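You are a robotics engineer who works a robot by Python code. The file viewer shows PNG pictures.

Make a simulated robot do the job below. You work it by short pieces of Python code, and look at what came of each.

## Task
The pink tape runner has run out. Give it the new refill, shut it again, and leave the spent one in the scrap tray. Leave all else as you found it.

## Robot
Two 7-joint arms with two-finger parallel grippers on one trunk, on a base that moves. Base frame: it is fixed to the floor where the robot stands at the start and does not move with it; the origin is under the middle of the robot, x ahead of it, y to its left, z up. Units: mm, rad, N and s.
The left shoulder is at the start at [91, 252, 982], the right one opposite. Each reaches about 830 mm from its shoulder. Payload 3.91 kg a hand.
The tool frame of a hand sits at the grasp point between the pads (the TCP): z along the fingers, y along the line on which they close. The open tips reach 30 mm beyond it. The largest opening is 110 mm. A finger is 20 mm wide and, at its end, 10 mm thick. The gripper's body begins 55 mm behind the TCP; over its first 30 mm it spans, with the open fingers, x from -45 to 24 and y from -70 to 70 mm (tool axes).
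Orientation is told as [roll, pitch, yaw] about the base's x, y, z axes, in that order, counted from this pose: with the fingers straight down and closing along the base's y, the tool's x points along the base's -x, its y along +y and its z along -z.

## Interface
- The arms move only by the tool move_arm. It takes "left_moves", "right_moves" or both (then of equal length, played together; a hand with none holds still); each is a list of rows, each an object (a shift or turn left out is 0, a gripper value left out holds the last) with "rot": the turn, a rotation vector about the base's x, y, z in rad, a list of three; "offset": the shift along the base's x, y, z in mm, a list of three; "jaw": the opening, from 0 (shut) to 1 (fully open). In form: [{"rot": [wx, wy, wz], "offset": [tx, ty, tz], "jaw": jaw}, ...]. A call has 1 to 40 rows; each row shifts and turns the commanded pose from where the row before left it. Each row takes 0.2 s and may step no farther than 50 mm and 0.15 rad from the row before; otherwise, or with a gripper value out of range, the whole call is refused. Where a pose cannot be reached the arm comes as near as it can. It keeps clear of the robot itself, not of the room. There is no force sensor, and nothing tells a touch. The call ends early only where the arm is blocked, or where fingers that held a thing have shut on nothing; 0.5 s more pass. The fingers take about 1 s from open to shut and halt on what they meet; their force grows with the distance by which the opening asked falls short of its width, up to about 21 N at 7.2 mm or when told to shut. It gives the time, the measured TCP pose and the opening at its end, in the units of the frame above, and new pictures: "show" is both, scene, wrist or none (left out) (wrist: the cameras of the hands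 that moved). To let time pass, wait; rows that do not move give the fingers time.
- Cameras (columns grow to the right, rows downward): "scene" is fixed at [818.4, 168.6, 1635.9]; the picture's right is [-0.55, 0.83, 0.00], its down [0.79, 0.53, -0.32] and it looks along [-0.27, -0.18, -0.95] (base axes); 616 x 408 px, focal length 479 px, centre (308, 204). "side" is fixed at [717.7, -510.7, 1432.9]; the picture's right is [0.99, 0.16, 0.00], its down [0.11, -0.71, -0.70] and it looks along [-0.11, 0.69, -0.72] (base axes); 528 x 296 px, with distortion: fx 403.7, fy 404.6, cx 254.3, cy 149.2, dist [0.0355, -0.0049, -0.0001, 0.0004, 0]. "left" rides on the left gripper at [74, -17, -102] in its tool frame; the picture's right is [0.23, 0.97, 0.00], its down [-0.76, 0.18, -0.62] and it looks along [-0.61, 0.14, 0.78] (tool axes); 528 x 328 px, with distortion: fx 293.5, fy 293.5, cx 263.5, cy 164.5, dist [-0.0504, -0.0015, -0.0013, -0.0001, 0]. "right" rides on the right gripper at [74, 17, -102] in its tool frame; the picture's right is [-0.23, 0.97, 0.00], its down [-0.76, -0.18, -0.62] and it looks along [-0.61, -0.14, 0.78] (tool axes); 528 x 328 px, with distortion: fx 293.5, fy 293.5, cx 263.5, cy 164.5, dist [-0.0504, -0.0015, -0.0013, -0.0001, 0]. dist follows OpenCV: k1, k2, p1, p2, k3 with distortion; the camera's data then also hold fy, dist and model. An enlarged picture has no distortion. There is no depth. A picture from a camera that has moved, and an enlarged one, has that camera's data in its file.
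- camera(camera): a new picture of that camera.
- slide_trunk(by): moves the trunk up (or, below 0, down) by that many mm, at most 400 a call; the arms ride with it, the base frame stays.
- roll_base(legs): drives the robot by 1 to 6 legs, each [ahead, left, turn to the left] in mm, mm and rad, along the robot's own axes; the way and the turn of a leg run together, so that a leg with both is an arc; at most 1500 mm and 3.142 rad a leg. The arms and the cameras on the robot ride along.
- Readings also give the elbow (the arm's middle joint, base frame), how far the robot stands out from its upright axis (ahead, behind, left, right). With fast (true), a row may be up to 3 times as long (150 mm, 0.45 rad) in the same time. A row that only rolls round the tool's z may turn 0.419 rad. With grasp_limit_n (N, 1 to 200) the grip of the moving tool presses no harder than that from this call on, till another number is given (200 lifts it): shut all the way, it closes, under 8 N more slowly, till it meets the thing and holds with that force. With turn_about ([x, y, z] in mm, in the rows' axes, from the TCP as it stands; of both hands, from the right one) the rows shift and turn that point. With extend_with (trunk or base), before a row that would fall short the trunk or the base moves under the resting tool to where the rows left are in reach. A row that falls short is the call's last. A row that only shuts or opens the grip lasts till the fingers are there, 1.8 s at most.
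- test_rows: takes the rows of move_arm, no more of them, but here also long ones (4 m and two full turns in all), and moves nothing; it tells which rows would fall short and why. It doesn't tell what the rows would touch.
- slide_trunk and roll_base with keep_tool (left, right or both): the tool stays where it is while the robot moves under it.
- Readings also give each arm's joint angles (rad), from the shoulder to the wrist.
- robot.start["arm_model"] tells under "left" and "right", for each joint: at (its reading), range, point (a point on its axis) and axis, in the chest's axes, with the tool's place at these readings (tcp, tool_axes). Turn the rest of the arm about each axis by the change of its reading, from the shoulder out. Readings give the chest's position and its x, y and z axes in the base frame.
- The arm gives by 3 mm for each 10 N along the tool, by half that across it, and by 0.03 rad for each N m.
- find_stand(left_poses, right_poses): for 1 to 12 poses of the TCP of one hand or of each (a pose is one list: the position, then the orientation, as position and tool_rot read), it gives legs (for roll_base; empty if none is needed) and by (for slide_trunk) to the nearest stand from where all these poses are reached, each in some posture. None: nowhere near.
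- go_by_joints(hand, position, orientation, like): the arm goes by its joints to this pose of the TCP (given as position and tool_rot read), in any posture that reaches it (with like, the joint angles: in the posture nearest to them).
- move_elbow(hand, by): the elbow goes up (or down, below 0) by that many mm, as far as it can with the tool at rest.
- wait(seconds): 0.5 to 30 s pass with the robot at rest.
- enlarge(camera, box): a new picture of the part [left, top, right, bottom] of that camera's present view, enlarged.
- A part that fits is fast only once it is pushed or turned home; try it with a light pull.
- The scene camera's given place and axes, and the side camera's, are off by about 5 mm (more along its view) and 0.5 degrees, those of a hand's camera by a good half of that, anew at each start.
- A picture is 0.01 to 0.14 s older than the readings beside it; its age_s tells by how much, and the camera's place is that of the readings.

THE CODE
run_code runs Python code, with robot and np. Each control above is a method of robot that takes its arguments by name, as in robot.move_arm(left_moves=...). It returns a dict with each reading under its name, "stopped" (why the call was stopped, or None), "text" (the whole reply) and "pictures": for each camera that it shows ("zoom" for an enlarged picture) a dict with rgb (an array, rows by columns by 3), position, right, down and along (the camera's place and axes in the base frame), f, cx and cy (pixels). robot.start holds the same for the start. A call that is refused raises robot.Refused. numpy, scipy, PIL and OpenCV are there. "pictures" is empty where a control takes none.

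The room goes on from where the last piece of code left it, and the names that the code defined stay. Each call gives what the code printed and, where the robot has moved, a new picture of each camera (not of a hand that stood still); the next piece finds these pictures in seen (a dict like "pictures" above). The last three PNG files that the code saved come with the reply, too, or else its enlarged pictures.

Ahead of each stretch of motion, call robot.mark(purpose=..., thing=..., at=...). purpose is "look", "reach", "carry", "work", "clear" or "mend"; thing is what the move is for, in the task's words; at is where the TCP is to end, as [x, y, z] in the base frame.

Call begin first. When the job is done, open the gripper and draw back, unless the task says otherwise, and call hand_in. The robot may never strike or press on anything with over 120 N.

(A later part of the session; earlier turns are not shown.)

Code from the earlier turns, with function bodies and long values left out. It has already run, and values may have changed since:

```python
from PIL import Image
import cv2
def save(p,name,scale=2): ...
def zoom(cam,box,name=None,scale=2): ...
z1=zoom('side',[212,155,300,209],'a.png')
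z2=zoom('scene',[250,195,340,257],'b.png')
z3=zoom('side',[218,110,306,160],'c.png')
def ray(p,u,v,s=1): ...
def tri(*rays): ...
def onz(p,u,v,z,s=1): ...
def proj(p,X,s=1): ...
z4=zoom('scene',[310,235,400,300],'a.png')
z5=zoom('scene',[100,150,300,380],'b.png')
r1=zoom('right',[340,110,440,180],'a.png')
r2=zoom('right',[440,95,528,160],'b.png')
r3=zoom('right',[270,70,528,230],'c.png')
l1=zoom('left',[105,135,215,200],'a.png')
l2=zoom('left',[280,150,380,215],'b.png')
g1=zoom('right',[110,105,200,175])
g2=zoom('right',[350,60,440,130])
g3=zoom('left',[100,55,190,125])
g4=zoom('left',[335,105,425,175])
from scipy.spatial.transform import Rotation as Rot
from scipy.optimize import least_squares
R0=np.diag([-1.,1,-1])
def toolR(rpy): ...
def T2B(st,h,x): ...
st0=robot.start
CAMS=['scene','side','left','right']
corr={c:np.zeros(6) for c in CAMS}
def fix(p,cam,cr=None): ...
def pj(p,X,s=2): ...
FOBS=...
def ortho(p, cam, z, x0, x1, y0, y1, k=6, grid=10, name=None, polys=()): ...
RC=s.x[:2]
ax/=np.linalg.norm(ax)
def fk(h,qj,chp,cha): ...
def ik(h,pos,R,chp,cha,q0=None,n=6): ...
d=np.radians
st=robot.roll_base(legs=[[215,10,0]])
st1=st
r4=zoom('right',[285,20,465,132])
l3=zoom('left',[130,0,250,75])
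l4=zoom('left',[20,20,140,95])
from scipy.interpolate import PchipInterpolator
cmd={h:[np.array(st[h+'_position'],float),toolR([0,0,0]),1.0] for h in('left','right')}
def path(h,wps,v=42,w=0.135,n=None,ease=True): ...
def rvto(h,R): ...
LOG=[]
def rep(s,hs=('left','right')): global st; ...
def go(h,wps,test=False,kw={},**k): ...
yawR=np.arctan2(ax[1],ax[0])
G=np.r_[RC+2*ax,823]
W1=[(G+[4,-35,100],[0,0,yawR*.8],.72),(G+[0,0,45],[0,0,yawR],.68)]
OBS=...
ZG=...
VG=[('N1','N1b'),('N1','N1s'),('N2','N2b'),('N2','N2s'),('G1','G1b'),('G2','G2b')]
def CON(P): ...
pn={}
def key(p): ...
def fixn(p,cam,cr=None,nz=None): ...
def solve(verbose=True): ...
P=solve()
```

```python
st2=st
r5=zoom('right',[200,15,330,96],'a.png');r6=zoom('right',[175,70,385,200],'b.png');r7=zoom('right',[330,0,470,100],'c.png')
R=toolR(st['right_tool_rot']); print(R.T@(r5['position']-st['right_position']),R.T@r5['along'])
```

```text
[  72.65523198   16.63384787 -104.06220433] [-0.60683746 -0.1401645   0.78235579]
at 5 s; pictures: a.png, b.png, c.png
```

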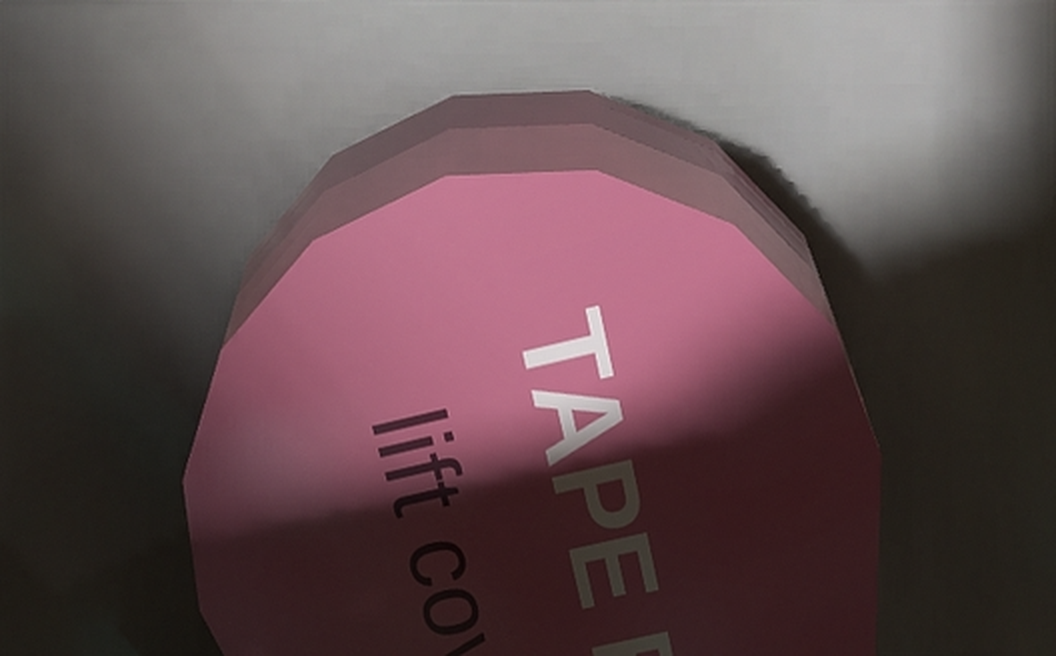

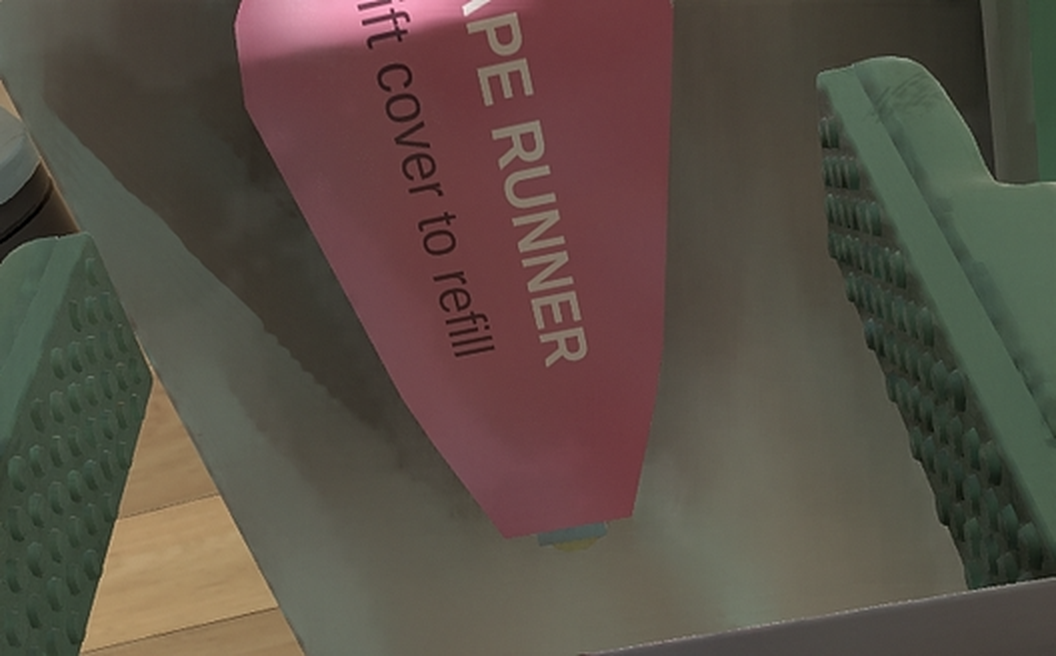

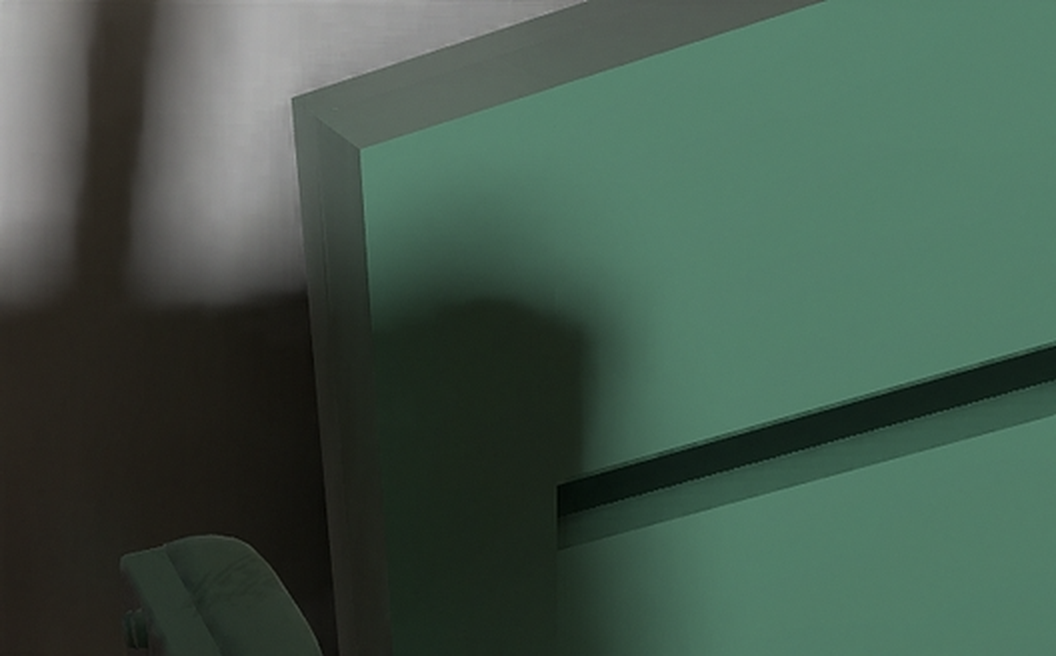

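```python
MOUNT={}
for h,sg in (('left',-1),('right',1)):
    al=np.array([-0.6075,-sg*0.1418,0.7815]);al/=np.linalg.norm(al)
    rt=np.array([-sg*0.1418,0.6075,0]);rt/=np.linalg.norm(rt)
    MOUNT[h]=(np.array([74,17*sg,-102.]),rt,np.cross(al,rt),al)
def rebase(p,h,s):
    R=toolR(s[h+'_tool_rot']);m=MOUNT[h]
    p['position']=np.array(s[h+'_position'])+R@m[0];p['right']=R@m[1];p['down']=R@m[2];p['along']=R@m[3];return p
for p in (r1,r2,r3,g1,g2): rebase(p,'right',st0)
for p in (l1,l2,g3,g4): rebase(p,'left',st0)
rebase(r4,'right',st1);rebase(l3,'left',st1);rebase(l4,'left',st1)
for p in (r5,r6,r7): rebase(p,'right',st2)
def zoom(cam,box,name=None,scale=2):
    p=robot.enlarge(camera=cam,box=[int(round(b)) for b in box])['pictures']['zoom']
    if cam in MOUNT: rebase(p,cam,st)
    if name: save(p,name,scale)
    return p
sv=[(876,371),(924,433),(942,507),(931,581),(894,643),(834,688),(759,705),(680,695),(610,657)]
hv=[(200,610),(183,483),(221,350),(313,240),(446,176),(597,170),(734,224),(835,325),(881,450)]
for i,(a,b) in enumerate(zip(sv,hv)): OBS+=[('scene',z2,*a,'V%d'%i,.4),('right',r5,*b,'V%d'%i,.2)]
OBS+=[('right',r6,503,539,'N1',.2),('right',r6,633,516,'N2',.2),('right',r7,361,149,'G2',.2),('right',r7,291,98,'G2b',.2),
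('right',r5,450,127,'V4s',.2),('right',r5,453,95,'V4b',.2),('right',r5,593,123,'V5s',.2),('right',r5,589,90,'V5b',.2)]
ZG+=[(['N1']+['V%d'%i for i in range(9)],.1),(['N1s','V4s','V5s'],.1),(['N1b','V4b','V5b'],.1)]
VG+=[('V4','V4s'),('V4','V4b'),('V5','V5s'),('V5','V5b')]
FOBS+=[('right',r6,90,233,st2,'right',1,-1,.4),('right',r6,155,378,st2,'right',-1,-1,.4),('right',r6,815,73,st2,'right',1,1,.4)]
OBS=[o for o in OBS if o[2:4]!=(929,426)]
import inspect
def solve(verbose=True):
    names=sorted({o[4] for o in OBS});keys=sorted({key(o[1]) for o in OBS if o[0] in('left','right')})
    x0=np.concatenate([corr[c] for c in CAMS]+[[30,10]]+[P[n] if n in P else onz(*[o for o in OBS if o[4]==n][0][1:4],795,2) for n in names]+[np.zeros(6*len(keys))])
    b=26+3*len(names)
    def unpack(x): return {c:x[6*i:6*i+6] for i,c in enumerate(CAMS)},x[24],x[25],{n:x[26+3*i:29+3*i] for i,n in enumerate(names)},{k:x[b+6*i:b+6*i+6] for i,k in enumerate(keys)}
    def res(x):
        cr,L,W,P,nz=unpack(x);r=[];ca={}
        for cam,p,u,v,n,s in OBS:
            if id(p) not in ca: ca[id(p)]=fixn(p,cam,cr,nz)
            q=ca[id(p)];X=P[n];d=(X-q['position'])@q['along']
            r+=list((pj(q,X)-[u,v])/2/q['f']*d/s)
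        ca={}
        for cam,p,u,v,st,h,sx,sy,s in FOBS:
            if id(p) not in ca: ca[id(p)]=fix(p,cam,cr)
            q=ca[id(p)];X=T2B(st,h,[sx*W,sy*st[h+'_width']/2,L]);d=(X-q['position'])@q['along']
            r+=list((pj(q,X)-[u,v])/2/q['f']*d/(s*1.2))
        r+=CON(P)+[(L-30)/.7,(W-10)/.5]
        for c in CAMS:
            k=1 if c in('scene','side') else .6
            r+=list(cr[c]/(k*np.array([5,5,8,.009,.009,.009])))
        for k in keys: r+=list(nz[k]/np.array([.45,.45,.45,.0015,.0015,.0015]))
        return np.array(r)
    s=least_squares(res,x0,x_scale='jac')
    cr,L,W,Pn,nz=unpack(s.x); corr.update(cr);pn.update(nz)
    sd=np.sqrt(np.diag(np.linalg.inv(s.jac.T@s.jac)))
    if verbose:
        print('cost',s.cost,'L,W',L,W)
        for c in CAMS: print(c,cr[c][:3].round(1),np.degrees(cr[c][3:]).round(2))
        for k in keys: print(np.array(k),nz[k][:3].round(1),np.degrees(nz[k][3:]).round(2))
        for i,n in enumerate(names): print(n,Pn[n].round(1),sd[26+3*i:29+3*i].round(1))
        rr=s.fun[:2*(len(OBS)+len(FOBS))].reshape(-1,2)
        for o,r in zip(OBS+FOBS,rr):
            if np.abs(r).max()>1.8: print('res',o[0],o[2:4],r.round(1))
    return Pn
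pn.clear();P=solve()
pts=np.array([P['V%d'%i][:2] for i in range(9)])
s=least_squares(lambda c:np.linalg.norm(pts-c[:2],axis=1)-c[2],[630,40,25]);print(s.x)
RC=s.x[:2];ax=(P['N1']+P['N2'])[:2]/2-RC;print(np.linalg.norm(ax));ax/=np.linalg.norm(ax);nx=np.array([-ax[1],ax[0]]);print(np.degrees(np.arctan2(ax[1],ax[0])))
```

```text
cost 26.01603264619956 L,W 30.14081735827983 9.700402545393862
scene [ 0.7 -0.5  1.8] [-0.14  0.39  0.66]
side [-0.5  1.5 -7.3] [-0.01 -0.01  0.07]
left [-1.3  3.4  3.9] [ 0.23  0.17 -0.11]
right [-1.3  1.9 -1.1] [ 0.05 -0.08  0.09]
[ 368.8  215.8 1051.4] [ 0.2  0.1 -0. ] [-0.02  0.04 -0.02]
[ 370.4 -120.6 1108.6] [ 0.1 -0.1 -0. ] [0.03 0.01 0.03]
[ 583.2  225.3 1051.5] [ 0.1 -0.4 -0.2] [0.08 0.   0.03]
[ 584.  -110.5 1108.1] [-0.3 -0.1  0.1] [ 0.01 -0.05 -0.06]
[659.6 112.  969.7] [ 0.2  0.4 -0.5] [-0.04  0.03  0.03]
C1 [ 553.  -126.3  778. ] [0.6 0.6 1.1]
C2 [594.5 370.6 778. ] [0.8 0.9 1.2]
C3 [ 950.4 -158.5  778. ] [1.  1.  1.2]
G1 [689.  -94.8 800. ] [0.5 0.4 1. ]
G1b [689.  -94.7 778.3] [0.5 0.4 1. ]
G2 [701.2  54.6 800. ] [0.4 0.4 1. ]
G2b [701.2  54.6 778.3] [0.4 0.4 1. ]
G3 [ 778.4 -101.9  800. ] [0.6 0.5 1. ]
G4 [790.7  48.  800. ] [0.6 0.6 1. ]
H1 [627.2 122.8 794.5] [0.4 0.4 1. ]
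H2 [636.8 161.6 794.5] [0.4 0.4 1. ]
N1 [610.4 -30.9 800.7] [0.4 0.3 0.9]
N1b [610.4 -30.9 778.3] [0.4 0.3 1. ]
N1s [610.4 -30.9 788.3] [0.4 0.3 1. ]
N2 [630.3 -33.9 800.7] [0.4 0.3 0.9]
N2b [630.3 -33.9 778.3] [0.4 0.4 1. ]
N2s [630.3 -33.9 788.3] [0.4 0.4 1. ]
T1 [642.1 205.5 794.5] [0.4 0.4 1. ]
T2 [652.8 202.9 794.5] [0.4 0.4 1. ]
V0 [605.7  48.7 800.7] [0.4 0.4 0.9]
V1 [609.3  58.5 800.7] [0.4 0.4 0.9]
V2 [616.5  66.4 800.7] [0.4 0.4 0.9]
V3 [626.1  70.8 800.7] [0.4 0.4 0.9]
V4 [636.5  71.2 800.7] [0.4 0.4 0.9]
V4b [636.5  71.2 778.3] [0.4 0.4 1. ]
V4s [636.5  71.3 788.3] [0.4 0.4 1. ]
V5 [646.4  67.6 800.7] [0.4 0.4 0.9]
V5b [646.4  67.6 778.3] [0.4 0.4 1. ]
V5s [646.4  67.6 788.3] [0.4 0.4 1. ]
V6 [654.   60.6 800.7] [0.4 0.4 0.9]
V7 [658.6  51.1 800.7] [0.4 0.4 0.9]
V8 [659.1  40.7 800.7] [0.4 0.4 0.9]
W1 [721.6  70.3 794. ] [0.5 0.4 1.1]
[632.38824994  44.53620861  26.99948878]
77.89754675527851
-98.90340041476146
at 5 s; pictures: none, as the robot has not moved
```

```python
ZT=778.3
G=np.r_[RC+1.5*ax,821.0]
robot.mark(purpose='reach',thing='cover of the pink tape runner',at=G.tolist())
go('right',[(G,None,None)],v=18)
def jaw(h,j,**kw):
    s=robot.move_arm(**{h+'_moves':[{'jaw':j}]},**kw);cmd[h][2]=j;rep(s,(h,));return s
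jaw('right',0)
st3=st
r8=zoom('right',[160,70,380,210],'a.png');zoom('side',[212,140,310,209],'b.png');zoom('scene',[255,195,345,265],'c.png');
```

```text
t 6.5 stopped None
right [631.4, 42.8, 821.7] [ -0.1  -0.1 -98.8] w 74.0 err [-0.8 -0.3  0.7] [-0.1   0.13 -0.04] q [2.492, 0.14, -1.758, 1.841, -1.335, 1.361, 0.232] elb [627.7, -259.3, 1068.1]
t 7.6 stopped None
right [632.6, 42.1, 821.9] [ -0.1  -0.1 -98.8] w 53.0 err [ 0.4 -1.   0.9] [-0.1   0.13 -0.04] q [2.492, 0.141, -1.758, 1.843, -1.335, 1.361, 0.23] elb [626.2, -262.1, 1068.2]
at 8 s; pictures: scene, right, side, a.png, b.png, c.png
```

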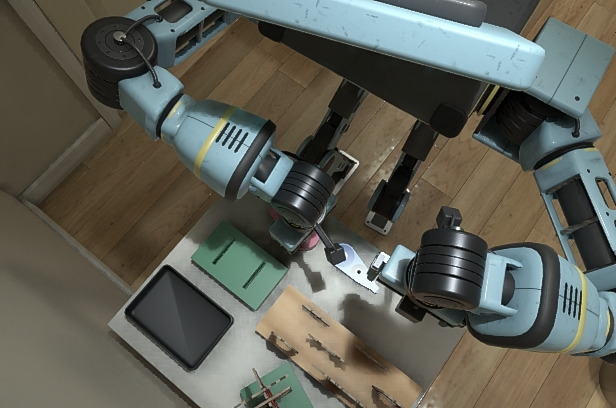

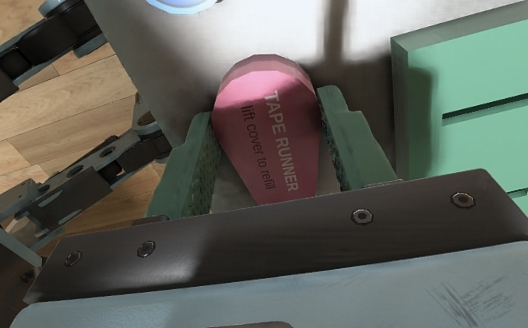

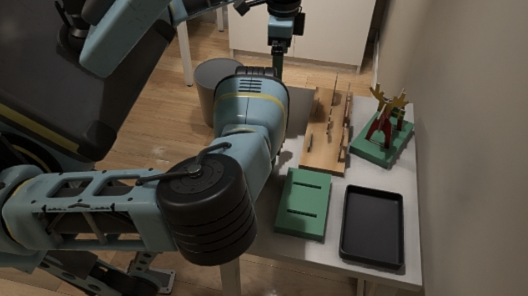

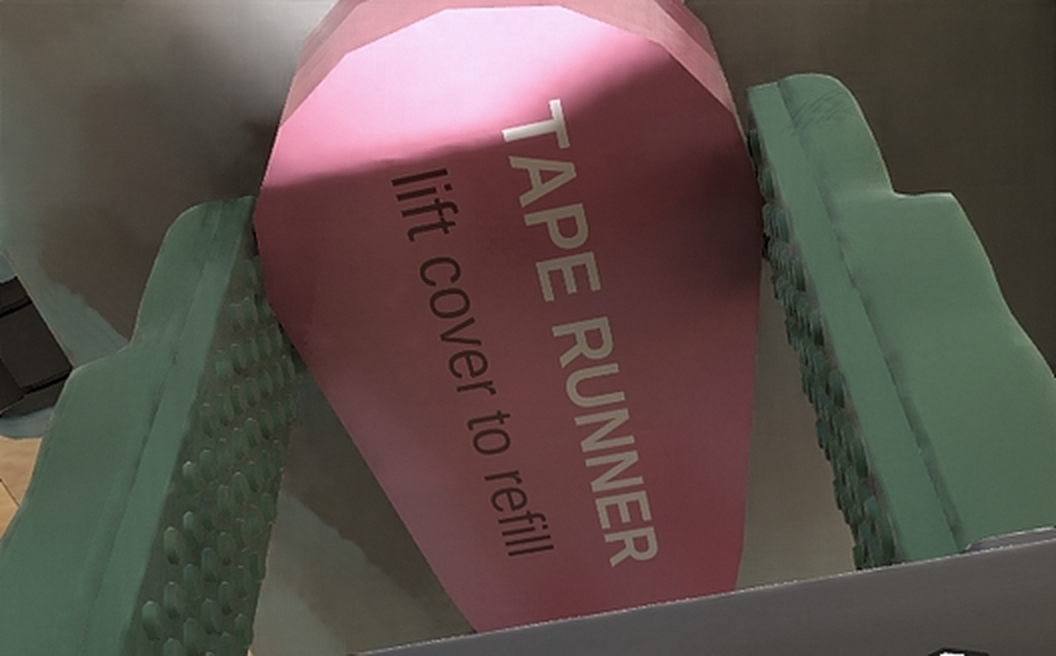

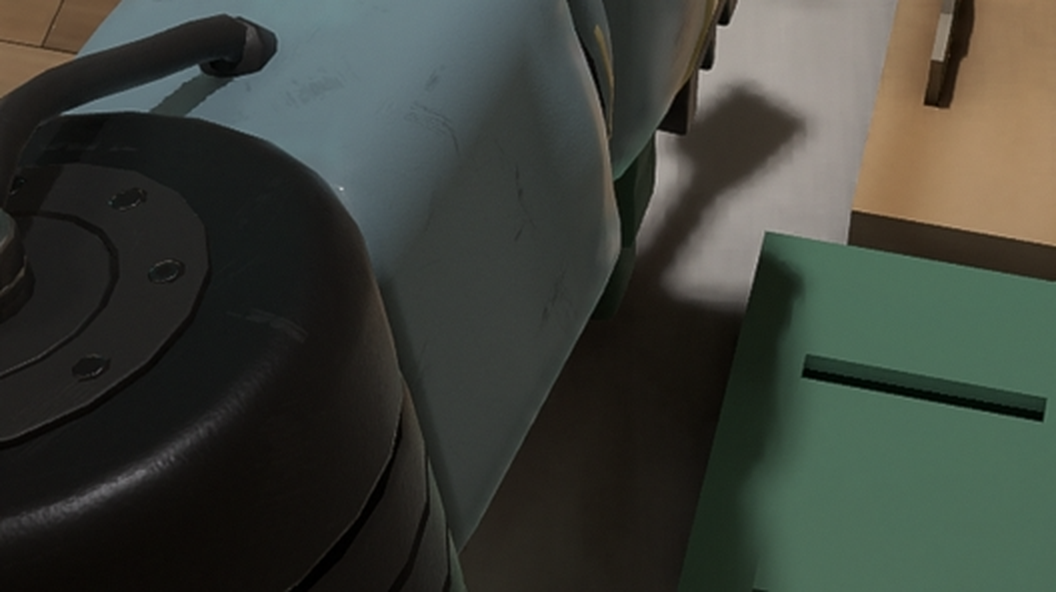

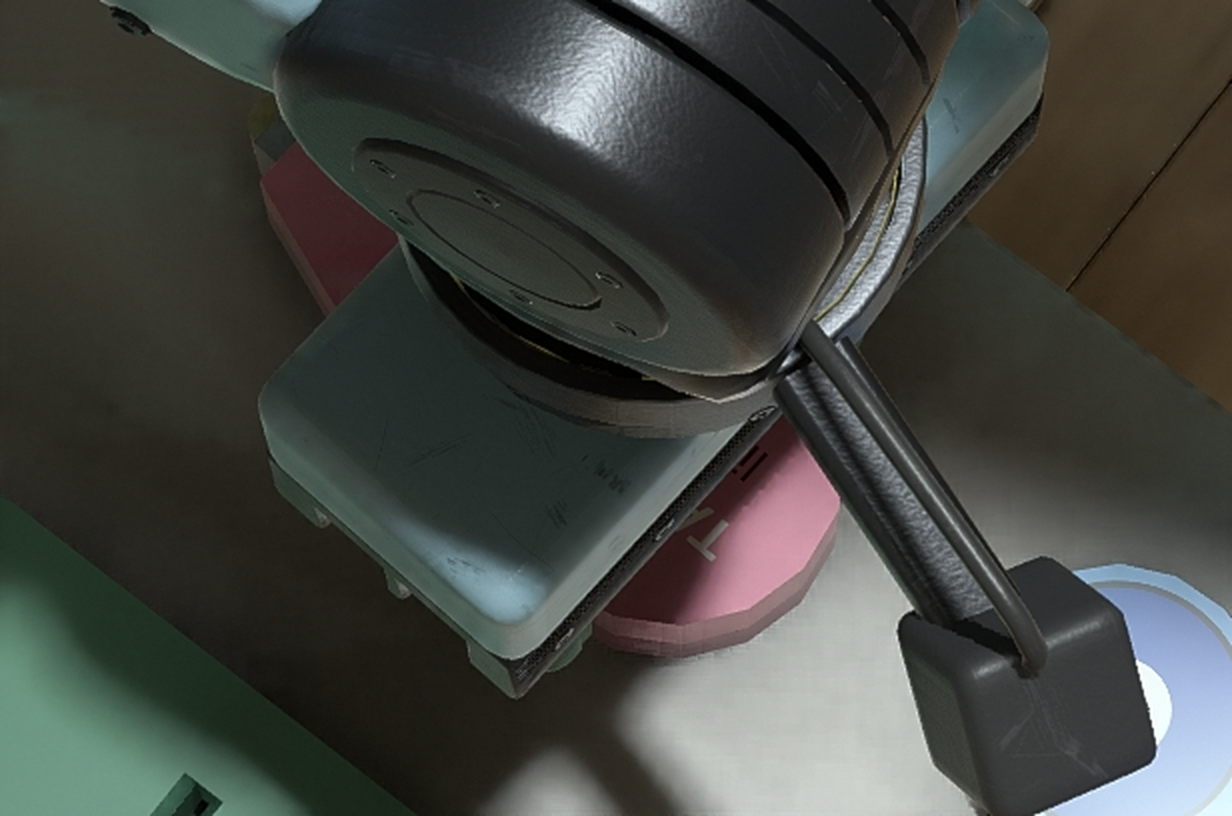

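```python
r9=zoom('right',[195,35,345,128]); r9w=zoom('right',[130,0,410,210])
robot.mark(purpose='work',thing='cover of the pink tape runner',at=(G+[0,0,22]).tolist())
go('right',[(G+[0,0,22],None,None)],v=5)
r10=zoom('right',[195,35,345,128]);save(r9,'a.png');save(r10,'b.png');zoom('scene',[255,195,345,265],'c.png');
```

```text
t 9.0 stopped None
right [632.8, 41.9, 843.3] [ -0.1  -0.1 -98.8] w 53.0 err [ 0.6 -1.2  0.3] [-0.1   0.07 -0.04] q [2.519, 0.148, -1.724, 1.836, -1.3, 1.395, 0.222] elb [621.7, -263.2, 1078.3]
at 9 s; pictures: scene, right, side, a.png, b.png, c.png
```

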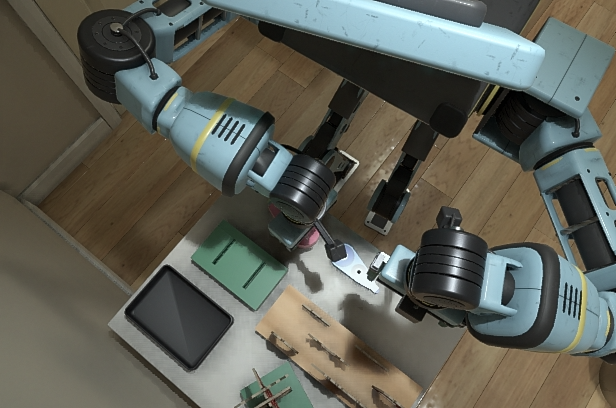

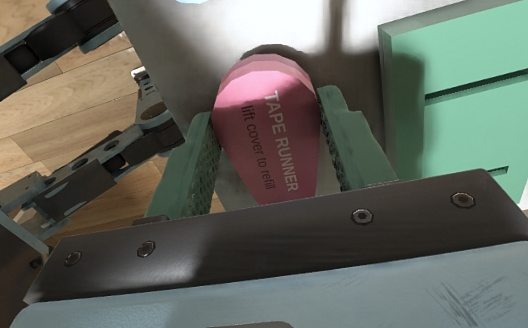

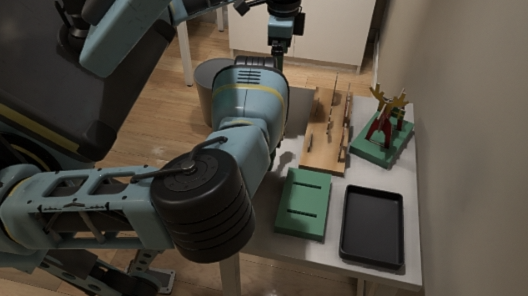

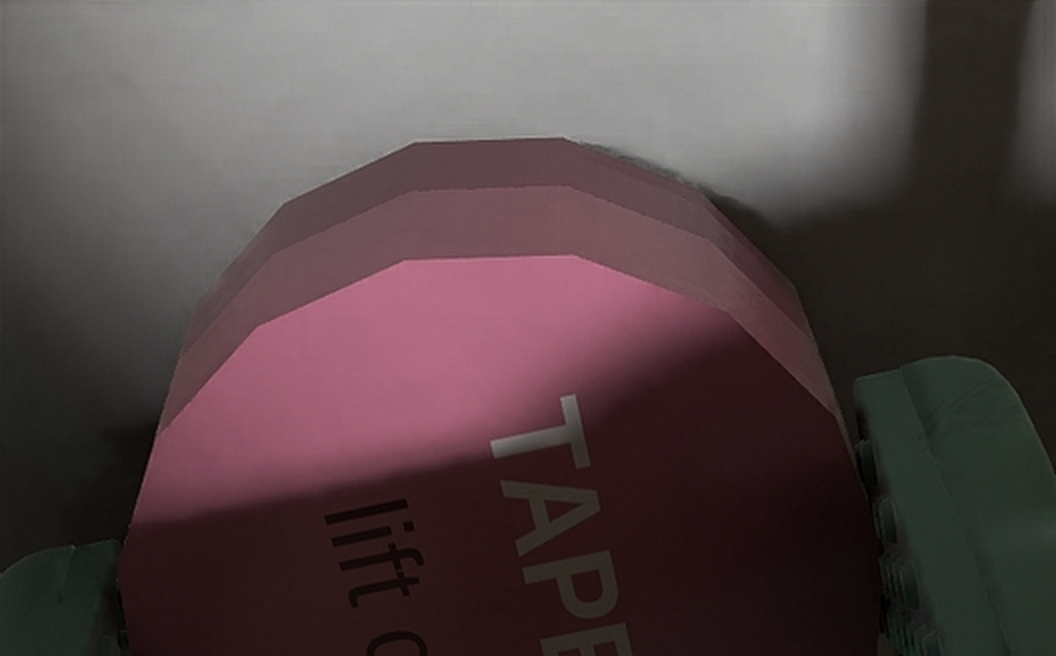

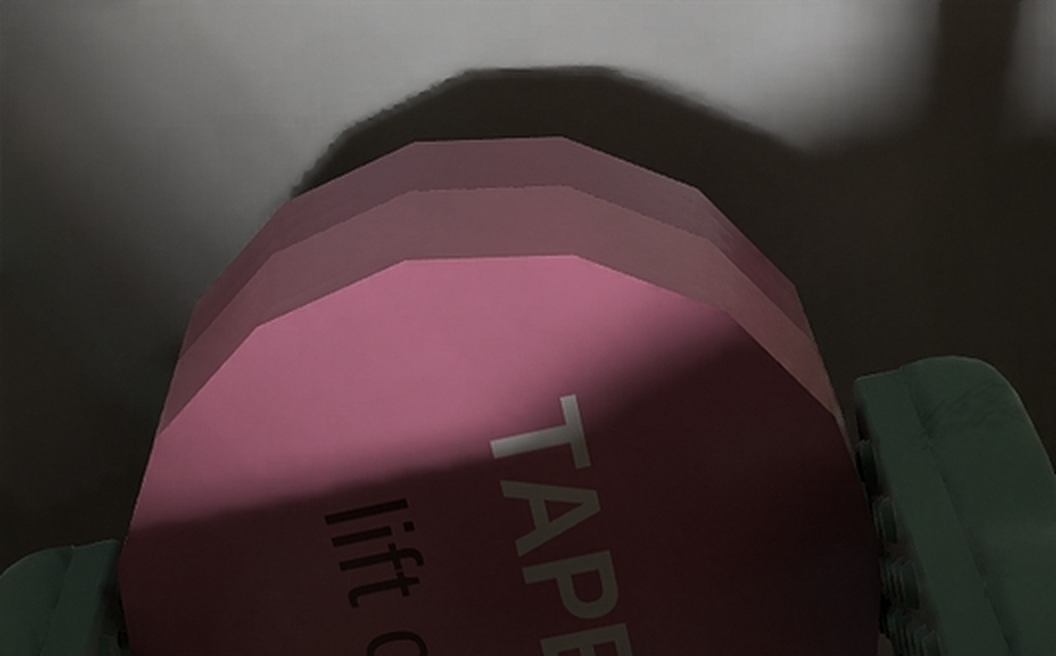

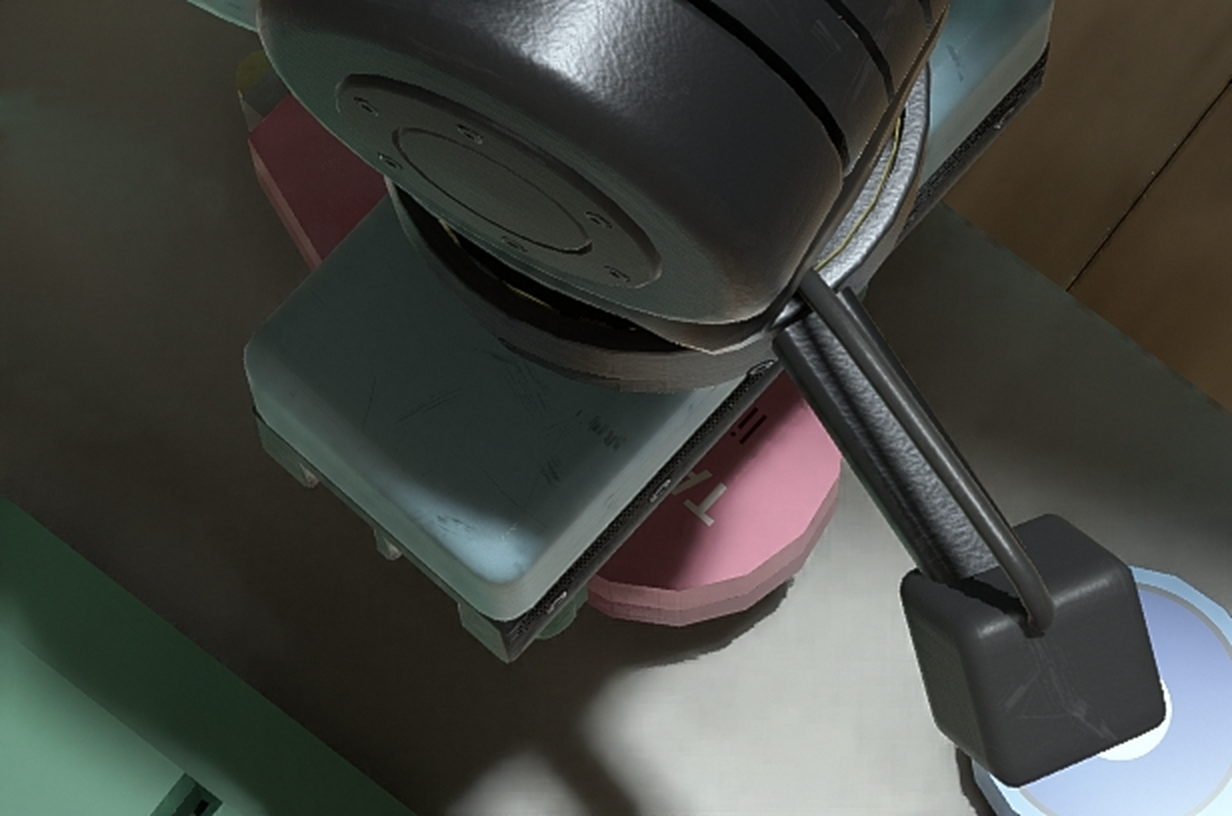

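```python
def V(i,z,r=27.): a=d(-90-22.5*i);return np.array([r*np.cos(a),r*np.sin(a),z])
def fitpose(obs,p0,Rg,prior=None):
    # obs: (cam,pic,u,v,modelpoint)
    qs={id(o[1]):fix(o[1],o[0]) for o in obs}
    def res(x):
        R=Rot.from_rotvec(x[3:]).as_matrix()@Rg;r=[]
        for cam,p,u,v,m in obs:
            q=qs[id(p)];X=x[:3]+R@np.array(m,float);r+=list((pj(q,X)-[u,v])/2/q['f']*((X-q['position'])@q['along']))
        if prior is not None: r+=list(0.15*(x-np.r_[p0,0,0,0])/np.array(prior))
        return np.array(r)
    s=least_squares(res,np.r_[p0,0,0,0]);R=Rot.from_rotvec(s.x[3:]).as_matrix()@Rg
    print('pose',s.x[:3].round(2),Rot.from_matrix(R).as_euler('xyz',degrees=True).round(2),'rms',np.sqrt(np.mean(s.fun[:2*len(obs)]**2)).round(2))
    return s.x[:3],R
Rz=lambda a:Rot.from_euler('z',a).as_matrix()
ob=[('right',r9,404,260,V(4,22.4)),('right',r9,577,255,V(5,22.4)),('right',r9,729,310,V(6,22.4)),('right',r9,257,327,V(3,22.4)),('right',r9,156,439,V(2,22.4)),('right',r9,415,143,V(4,0)),('right',r9,564,137,V(5,0)),('right',r9,284,204,V(3,0)),('right',r9,797,287,V(7,0)),('right',r9,841,421,V(7,22.4)),('right',r9,118,573,V(1,22.4))]
pr,Rr=fitpose(ob,np.r_[RC,ZT],Rz(d(-98.9)),prior=[1,1,1,.003,.003,.005])
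Rt=toolR(st3['right_tool_rot']);print('in tool',Rt.T@(pr-st3['right_position']))
def both(wl,wr,test=False,kw={},kl={},kr={}):
    n=max(len(path('left',wl,**kl)[0]),len(path('right',wr,**kr)[0]))
    a,ea=path('left',wl,n=n,**kl);b,eb=path('right',wr,n=n,**kr)
    if test: print(n,robot.test_rows(left_moves=a,right_moves=b)['text']);return
    s=robot.move_arm(left_moves=a,right_moves=b,**kw);cmd['left']=ea;cmd['right']=eb;rep(s)
    if s['stopped']: print(s['text'])
    return s
psi=d(-85);u=np.array([np.cos(psi),np.sin(psi),0]);un=np.array([-u[1],u[0],0]);ez=np.array([0,0,1.])
HP=np.array([615,140,862.])
RB=toolR([0,np.pi/2,psi+np.pi]);RA=toolR([0,0,psi])
PA=HP+2.3*u+43.2*ez;PB=HP-17*u-2*ez
rvB=rvto('left',RB);print(np.degrees(np.linalg.norm(rvB)),RB.round(2))
WL=[(np.array([620,275,900]),rvB*.65,.8),(PB-75*u,rvB,.7)]
WR=[(PA-[0,45,8],rvto('right',RA)*.6,None),(PA,rvto('right',RA),None)]
both(WL,WR,test=True)
both(WL+[(PB,None,None)],WR,test=True)
chp=np.array(st['chest position']);cha=st['chest axes']
def trace(h,wps,n=None,every=2,**k):
    rows,_=path(h,wps,n=n,**k);p,R,_=cmd[h];p=p.copy();q=np.array(st[h+'_joint angles'])
    for i,r in enumerate(rows):
        p=p+r['offset'];R=Rot.from_rotvec(r['rot']).as_matrix()@R
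        if i%every==0 or i==len(rows)-1:
            e,q=ik(h,p,R,chp,cha,q0=q,n=1);pts=fk(h,q,chp,cha)[2]
            print(i,p.round(),'cam',(p+R@MOUNT[h][0]).round(),'wr',pts[5].round(),'el',pts[3].round(),q.round(1),round(e,1))
trace('left',WL);trace('right',WR,n=len(path('left',WL)[0]))
```

```text
pose [632.83  43.52 779.14] [-6.000e-02 -5.000e-02 -9.888e+01] rms 0.08
in tool [ 1.52550949  0.09355579 42.75982777]
122.92753381654477 [[ 0.   -1.    0.09]
 [-0.   -0.09 -1.  ]
 [ 1.    0.   -0.  ]]
17 every row is in reach
23 every row is in reach
0 [655. 247. 948.] cam [ 586.  231. 1053.] wr [ 662.  255. 1138.] el [ 511.  513. 1064.] [ 2.6  0.9 -1.5  2.  -1.2  1.8 -2. ] 0.0
2 [647. 260. 941.] cam [ 595.  252. 1056.] wr [ 677.  300. 1124.] el [ 492.  533. 1042.] [ 2.5  1.  -1.5  2.  -1.   1.7 -1.9] 0.0
4 [639. 269. 931.] cam [ 605.  274. 1054.] wr [ 686.  344. 1100.] el [ 471.  550. 1018.] [ 2.4  1.1 -1.4  2.  -0.9  1.7 -1.8] 0.0
6 [632. 273. 921.] cam [ 615.  294. 1045.] wr [ 687.  383. 1066.] el [448. 565. 995.] [ 2.3  1.2 -1.4  2.  -0.8  1.6 -1.8] 0.0
8 [625. 275. 910.] cam [ 622.  315. 1031.] wr [ 679.  415. 1026.] el [421. 576. 976.] [ 2.1  1.3 -1.3  2.  -0.7  1.4 -1.7] 0.0
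10 [619. 275. 898.] cam [ 625.  334. 1010.] wr [663. 440. 981.] el [391. 585. 962.] [ 1.8  1.4 -1.2  2.  -0.5  1.3 -1.7] 0.0
12 [614. 264. 884.] cam [625. 343. 984.] wr [639. 446. 933.] el [365. 589. 944.] [ 1.3  1.4 -0.8  2.1 -0.4  1.1 -1.7] 0.0
14 [609. 244. 869.] cam [620. 340. 952.] wr [608. 434. 884.] el [343. 588. 918.] [ 0.8  1.4 -0.3  2.1 -0.3  0.9 -1.7] 0.0
16 [607. 232. 860.] cam [615. 335. 934.] wr [590. 421. 860.] el [322. 573. 860.] [ 0.5  1.2 -0.1  2.2 -0.4  0.9 -1.5] 0.0
0 [631.  45. 847.] cam [658. 116. 949.] wr [ 631.   45. 1037.] el [ 632. -263. 1052.] [ 2.4  0.2 -1.6  1.8 -1.4  1.5  0.2] 0.0
2 [626.  53. 861.] cam [651. 124. 963.] wr [ 626.   53. 1051.] el [ 630. -256. 1061.] [ 2.5  0.1 -1.6  1.8 -1.3  1.5  0.2] 0.0
4 [621.  62. 875.] cam [645. 134. 977.] wr [ 621.   62. 1065.] el [ 628. -246. 1068.] [ 2.5  0.1 -1.6  1.8 -1.3  1.5  0.2] 0.0
6 [618.  73. 886.] cam [639. 146. 988.] wr [ 617.   73. 1076.] el [ 627. -235. 1075.] [ 2.5  0.1 -1.6  1.8 -1.3  1.5  0.2] 0.0
8 [616.  85. 894.] cam [635. 158. 996.] wr [ 615.   85. 1084.] el [ 625. -223. 1079.] [ 2.5  0.  -1.5  1.7 -1.3  1.6  0.2] 0.0
10 [615.  98. 899.] cam [ 632.  172. 1001.] wr [ 615.   98. 1089.] el [ 623. -211. 1082.] [ 2.5 -0.  -1.5  1.7 -1.3  1.6  0.1] 0.0
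12 [615. 112. 903.] cam [ 630.  187. 1005.] wr [ 615.  112. 1093.] el [ 621. -196. 1084.] [ 2.5 -0.  -1.5  1.6 -1.3  1.6  0.1] 0.0
14 [615. 129. 905.] cam [ 627.  204. 1007.] wr [ 615.  129. 1095.] el [ 617. -180. 1085.] [ 2.5 -0.1 -1.5  1.6 -1.3  1.6  0. ] 0.0
16 [615. 138. 905.] cam [ 626.  213. 1007.] wr [ 615.  138. 1095.] el [ 615. -171. 1085.] [ 2.5 -0.1 -1.5  1.5 -1.3  1.6  0. ] 0.0
at 9 s; pictures: scene, side
```

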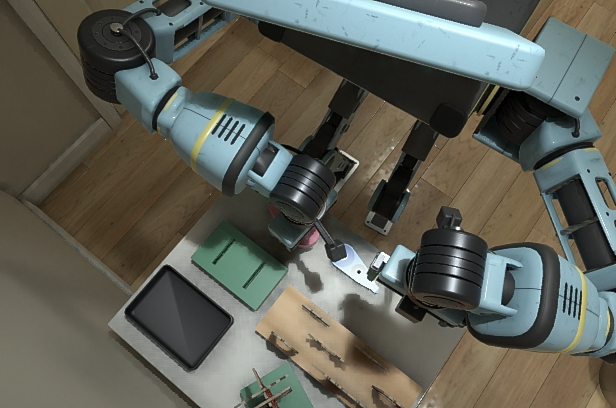

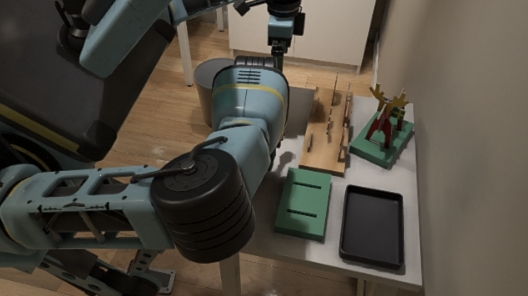

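```python
PA=HP+1.5*u+42.8*ez
WL=[(np.array([620,270,900]),rvB*.65,.8),(PB-62*u,rvB,.68)]
WR=[(PA-[0,45,8],rvto('right',RA)*.6,None),(PA,rvto('right',RA),None)]
robot.mark(purpose='reach',thing='lower half of the pink tape runner',at=PB.tolist())
both(WL,WR)
st4=st
l5=zoom('left',[150,0,410,200],'a.png');r11=zoom('right',[130,0,410,210],'b.png');zoom('scene',[270,190,440,320],'c.png');
```

```text
t 13.0 stopped None
left [606.7, 219.8, 859.2] [ 19.7  89.7 114.9] w 74.2 err [-1.4  1.1 -0.8] [0.3  0.14 0.17] q [1.583, 1.478, -1.34, 2.206, 0.016, 0.759, -1.979] elb [360.3, 587.5, 952.6]
right [614.8, 137.0, 905.7] [ -0.2   0.  -85.4] w 53.0 err [-0.3 -1.5  0.9] [-0.02  0.23 -0.37] q [2.581, -0.127, -1.593, 1.529, -1.196, 1.518, -0.012] elb [607.2, -174.1, 1101.1]
at 13 s; pictures: scene, right, left, side, a.png, b.png, c.png
```

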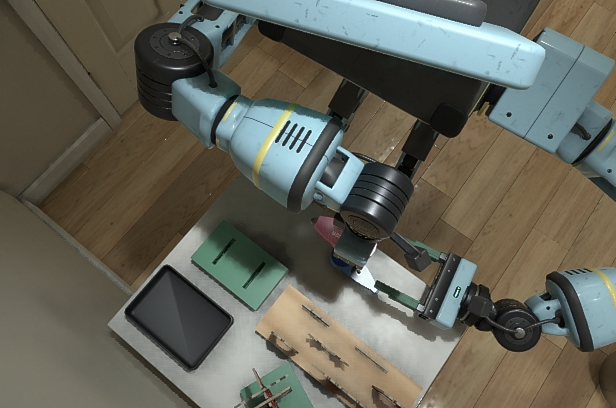

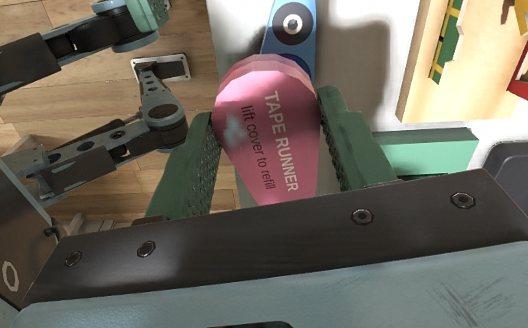

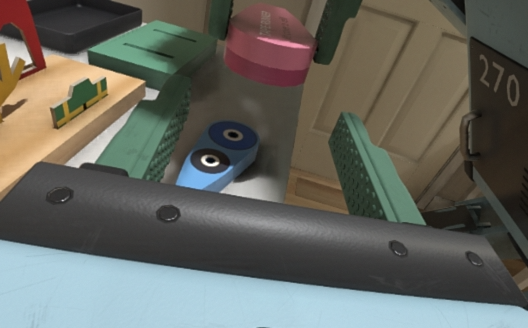

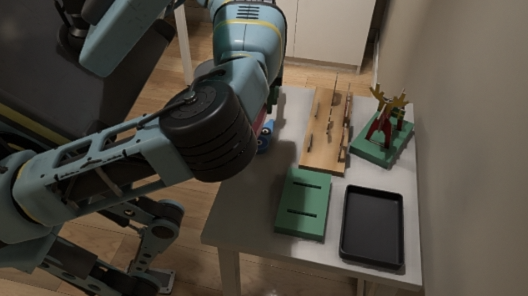

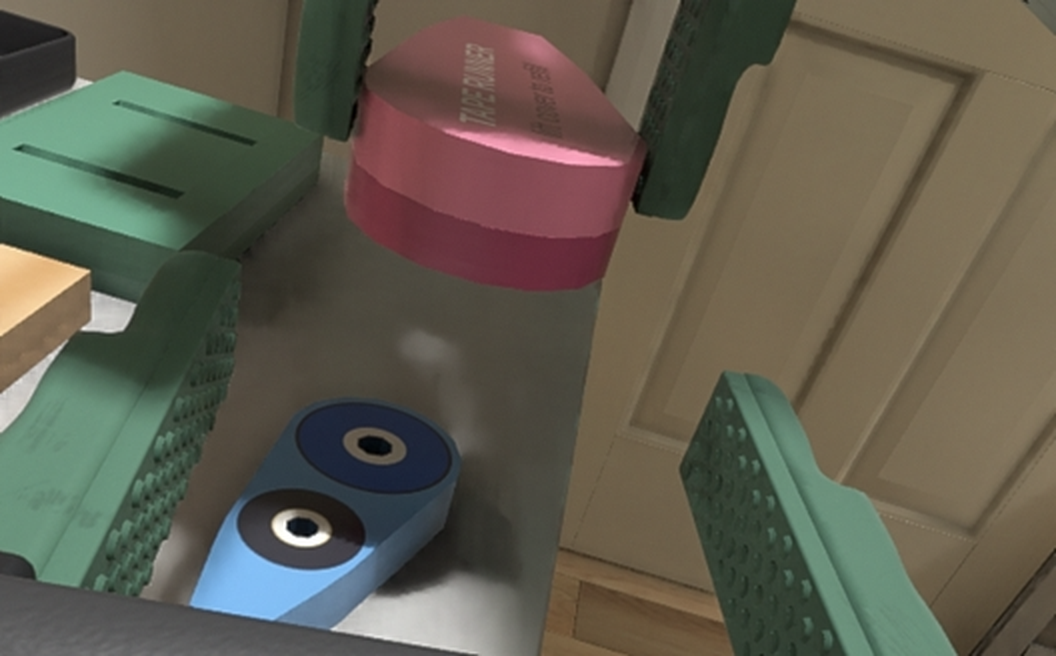

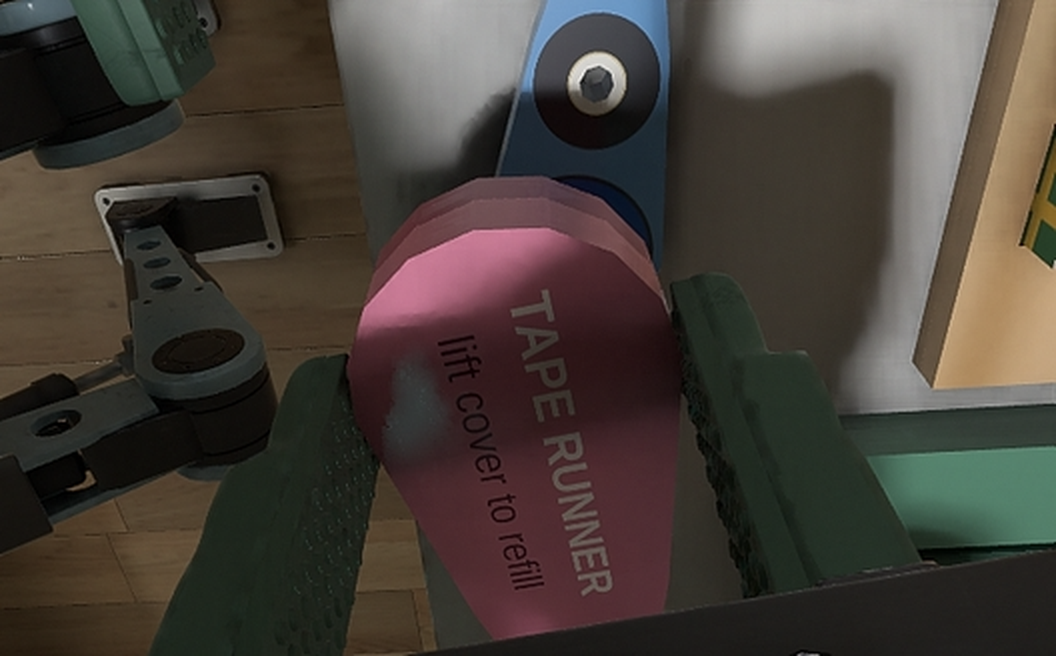

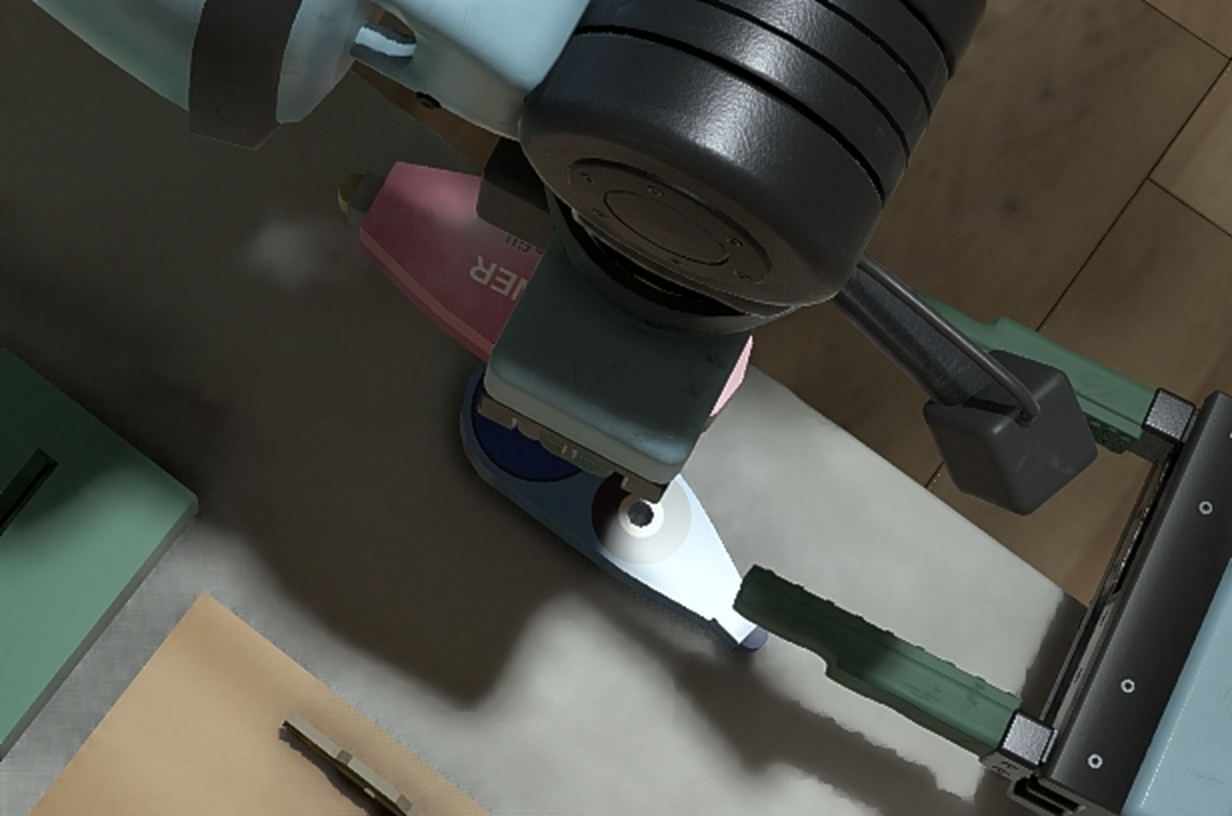

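```python
OBS+=[('left',l5,374.5,445,'H1',.3),('left',l5,301.5,526.5,'H2',.3),('left',l5,90,269,'W1',.4),('left',l5,124,71,'G3',.5),('right',r11,596.5,83.5,'H2',.3),('right',r11,933,388,'W1',.4)]
FOBS+=[('left',l5,724,371,st4,'left',1,1,.4),('left',l5,679,470,st4,'left',-1,1,.4),('left',l5,240,262,st4,'left',1,-1,.4)]
P=solve(False);print({c:(corr[c][:3].round(1),np.degrees(corr[c][3:]).round(2)) for c in corr});print({k:P[k].round(1) for k in('H1','H2','N1b','N1','T1','T2')})
OUT=[V(i,0)[:2] for i in range(9)]+[(48.3,19.6),(77.9,10.05),(77.9,-10.05),(48.3,-19.6)]
ROUT=[V(i,0,22.8)[:2] for i in range(9)]+[(46.6,15),(73.9,6.8),(73.9,5.6),(83.9,5.6),(83.9,-5.6),(73.9,-5.6),(73.9,-6.8),(46.6,-15)]
def ring(out,z,p,R): return np.array([p+R@np.r_[a,z] for a in out])
def overlay(pic,cam,rings,name,scale=2):
    im=np.array(Image.fromarray(pic['rgb']).resize((pic['rgb'].shape[1]*scale,pic['rgb'].shape[0]*scale),Image.LANCZOS));q=fix(pic,cam)
    for i,r in enumerate(rings):
        cv2.polylines(im,[np.round(pj(q,r,scale)*16).astype(np.int32)],True,[(0,255,0),(0,255,255),(255,255,0)][i%3],1,cv2.LINE_AA,4)
    Image.fromarray(im).save(name)
INA=np.array([1.5,0.1,42.8])
pr=T2B(st,'right',INA);Rr=toolR(st['right_tool_rot'])@R0.T;print(pr)
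l6=zoom('left',[195,0,345,100])
overlay(l6,'left',[ring(OUT,z,pr,Rr) for z in(0,10,22.4)],'a.png');save(l6,'b.png')
print('in left tool',toolR(st['left_tool_rot']).T@(pr-st['left_position']))
```

```text
{'scene': (array([ 0.5, -0.7,  2. ]), array([-0.12,  0.38,  0.66])), 'side': (array([-1.7,  1. , -6.8]), array([0.02, 0.06, 0.02])), 'left': (array([-0.7,  3.8,  3.4]), array([ 0.16, -0.03, -0.21])), 'right': (array([-1.3,  2.4, -1.9]), array([ 0.01, -0.06,  0.13]))}
{'H1': array([627.1, 122.4, 796.3]), 'H2': array([636.7, 161.1, 796.3]), 'N1b': array([610.3, -31. , 780.2]), 'N1': array([610.3, -31. , 802.4]), 'T1': array([642. , 205. , 796.3]), 'T2': array([652.7, 202.4, 796.3])}
[614.60796926 138.48936016 862.8999424 ]
in left tool [ 4.14672953 -0.54357318 81.67101607]
at 13 s; pictures: a.png, b.png
```

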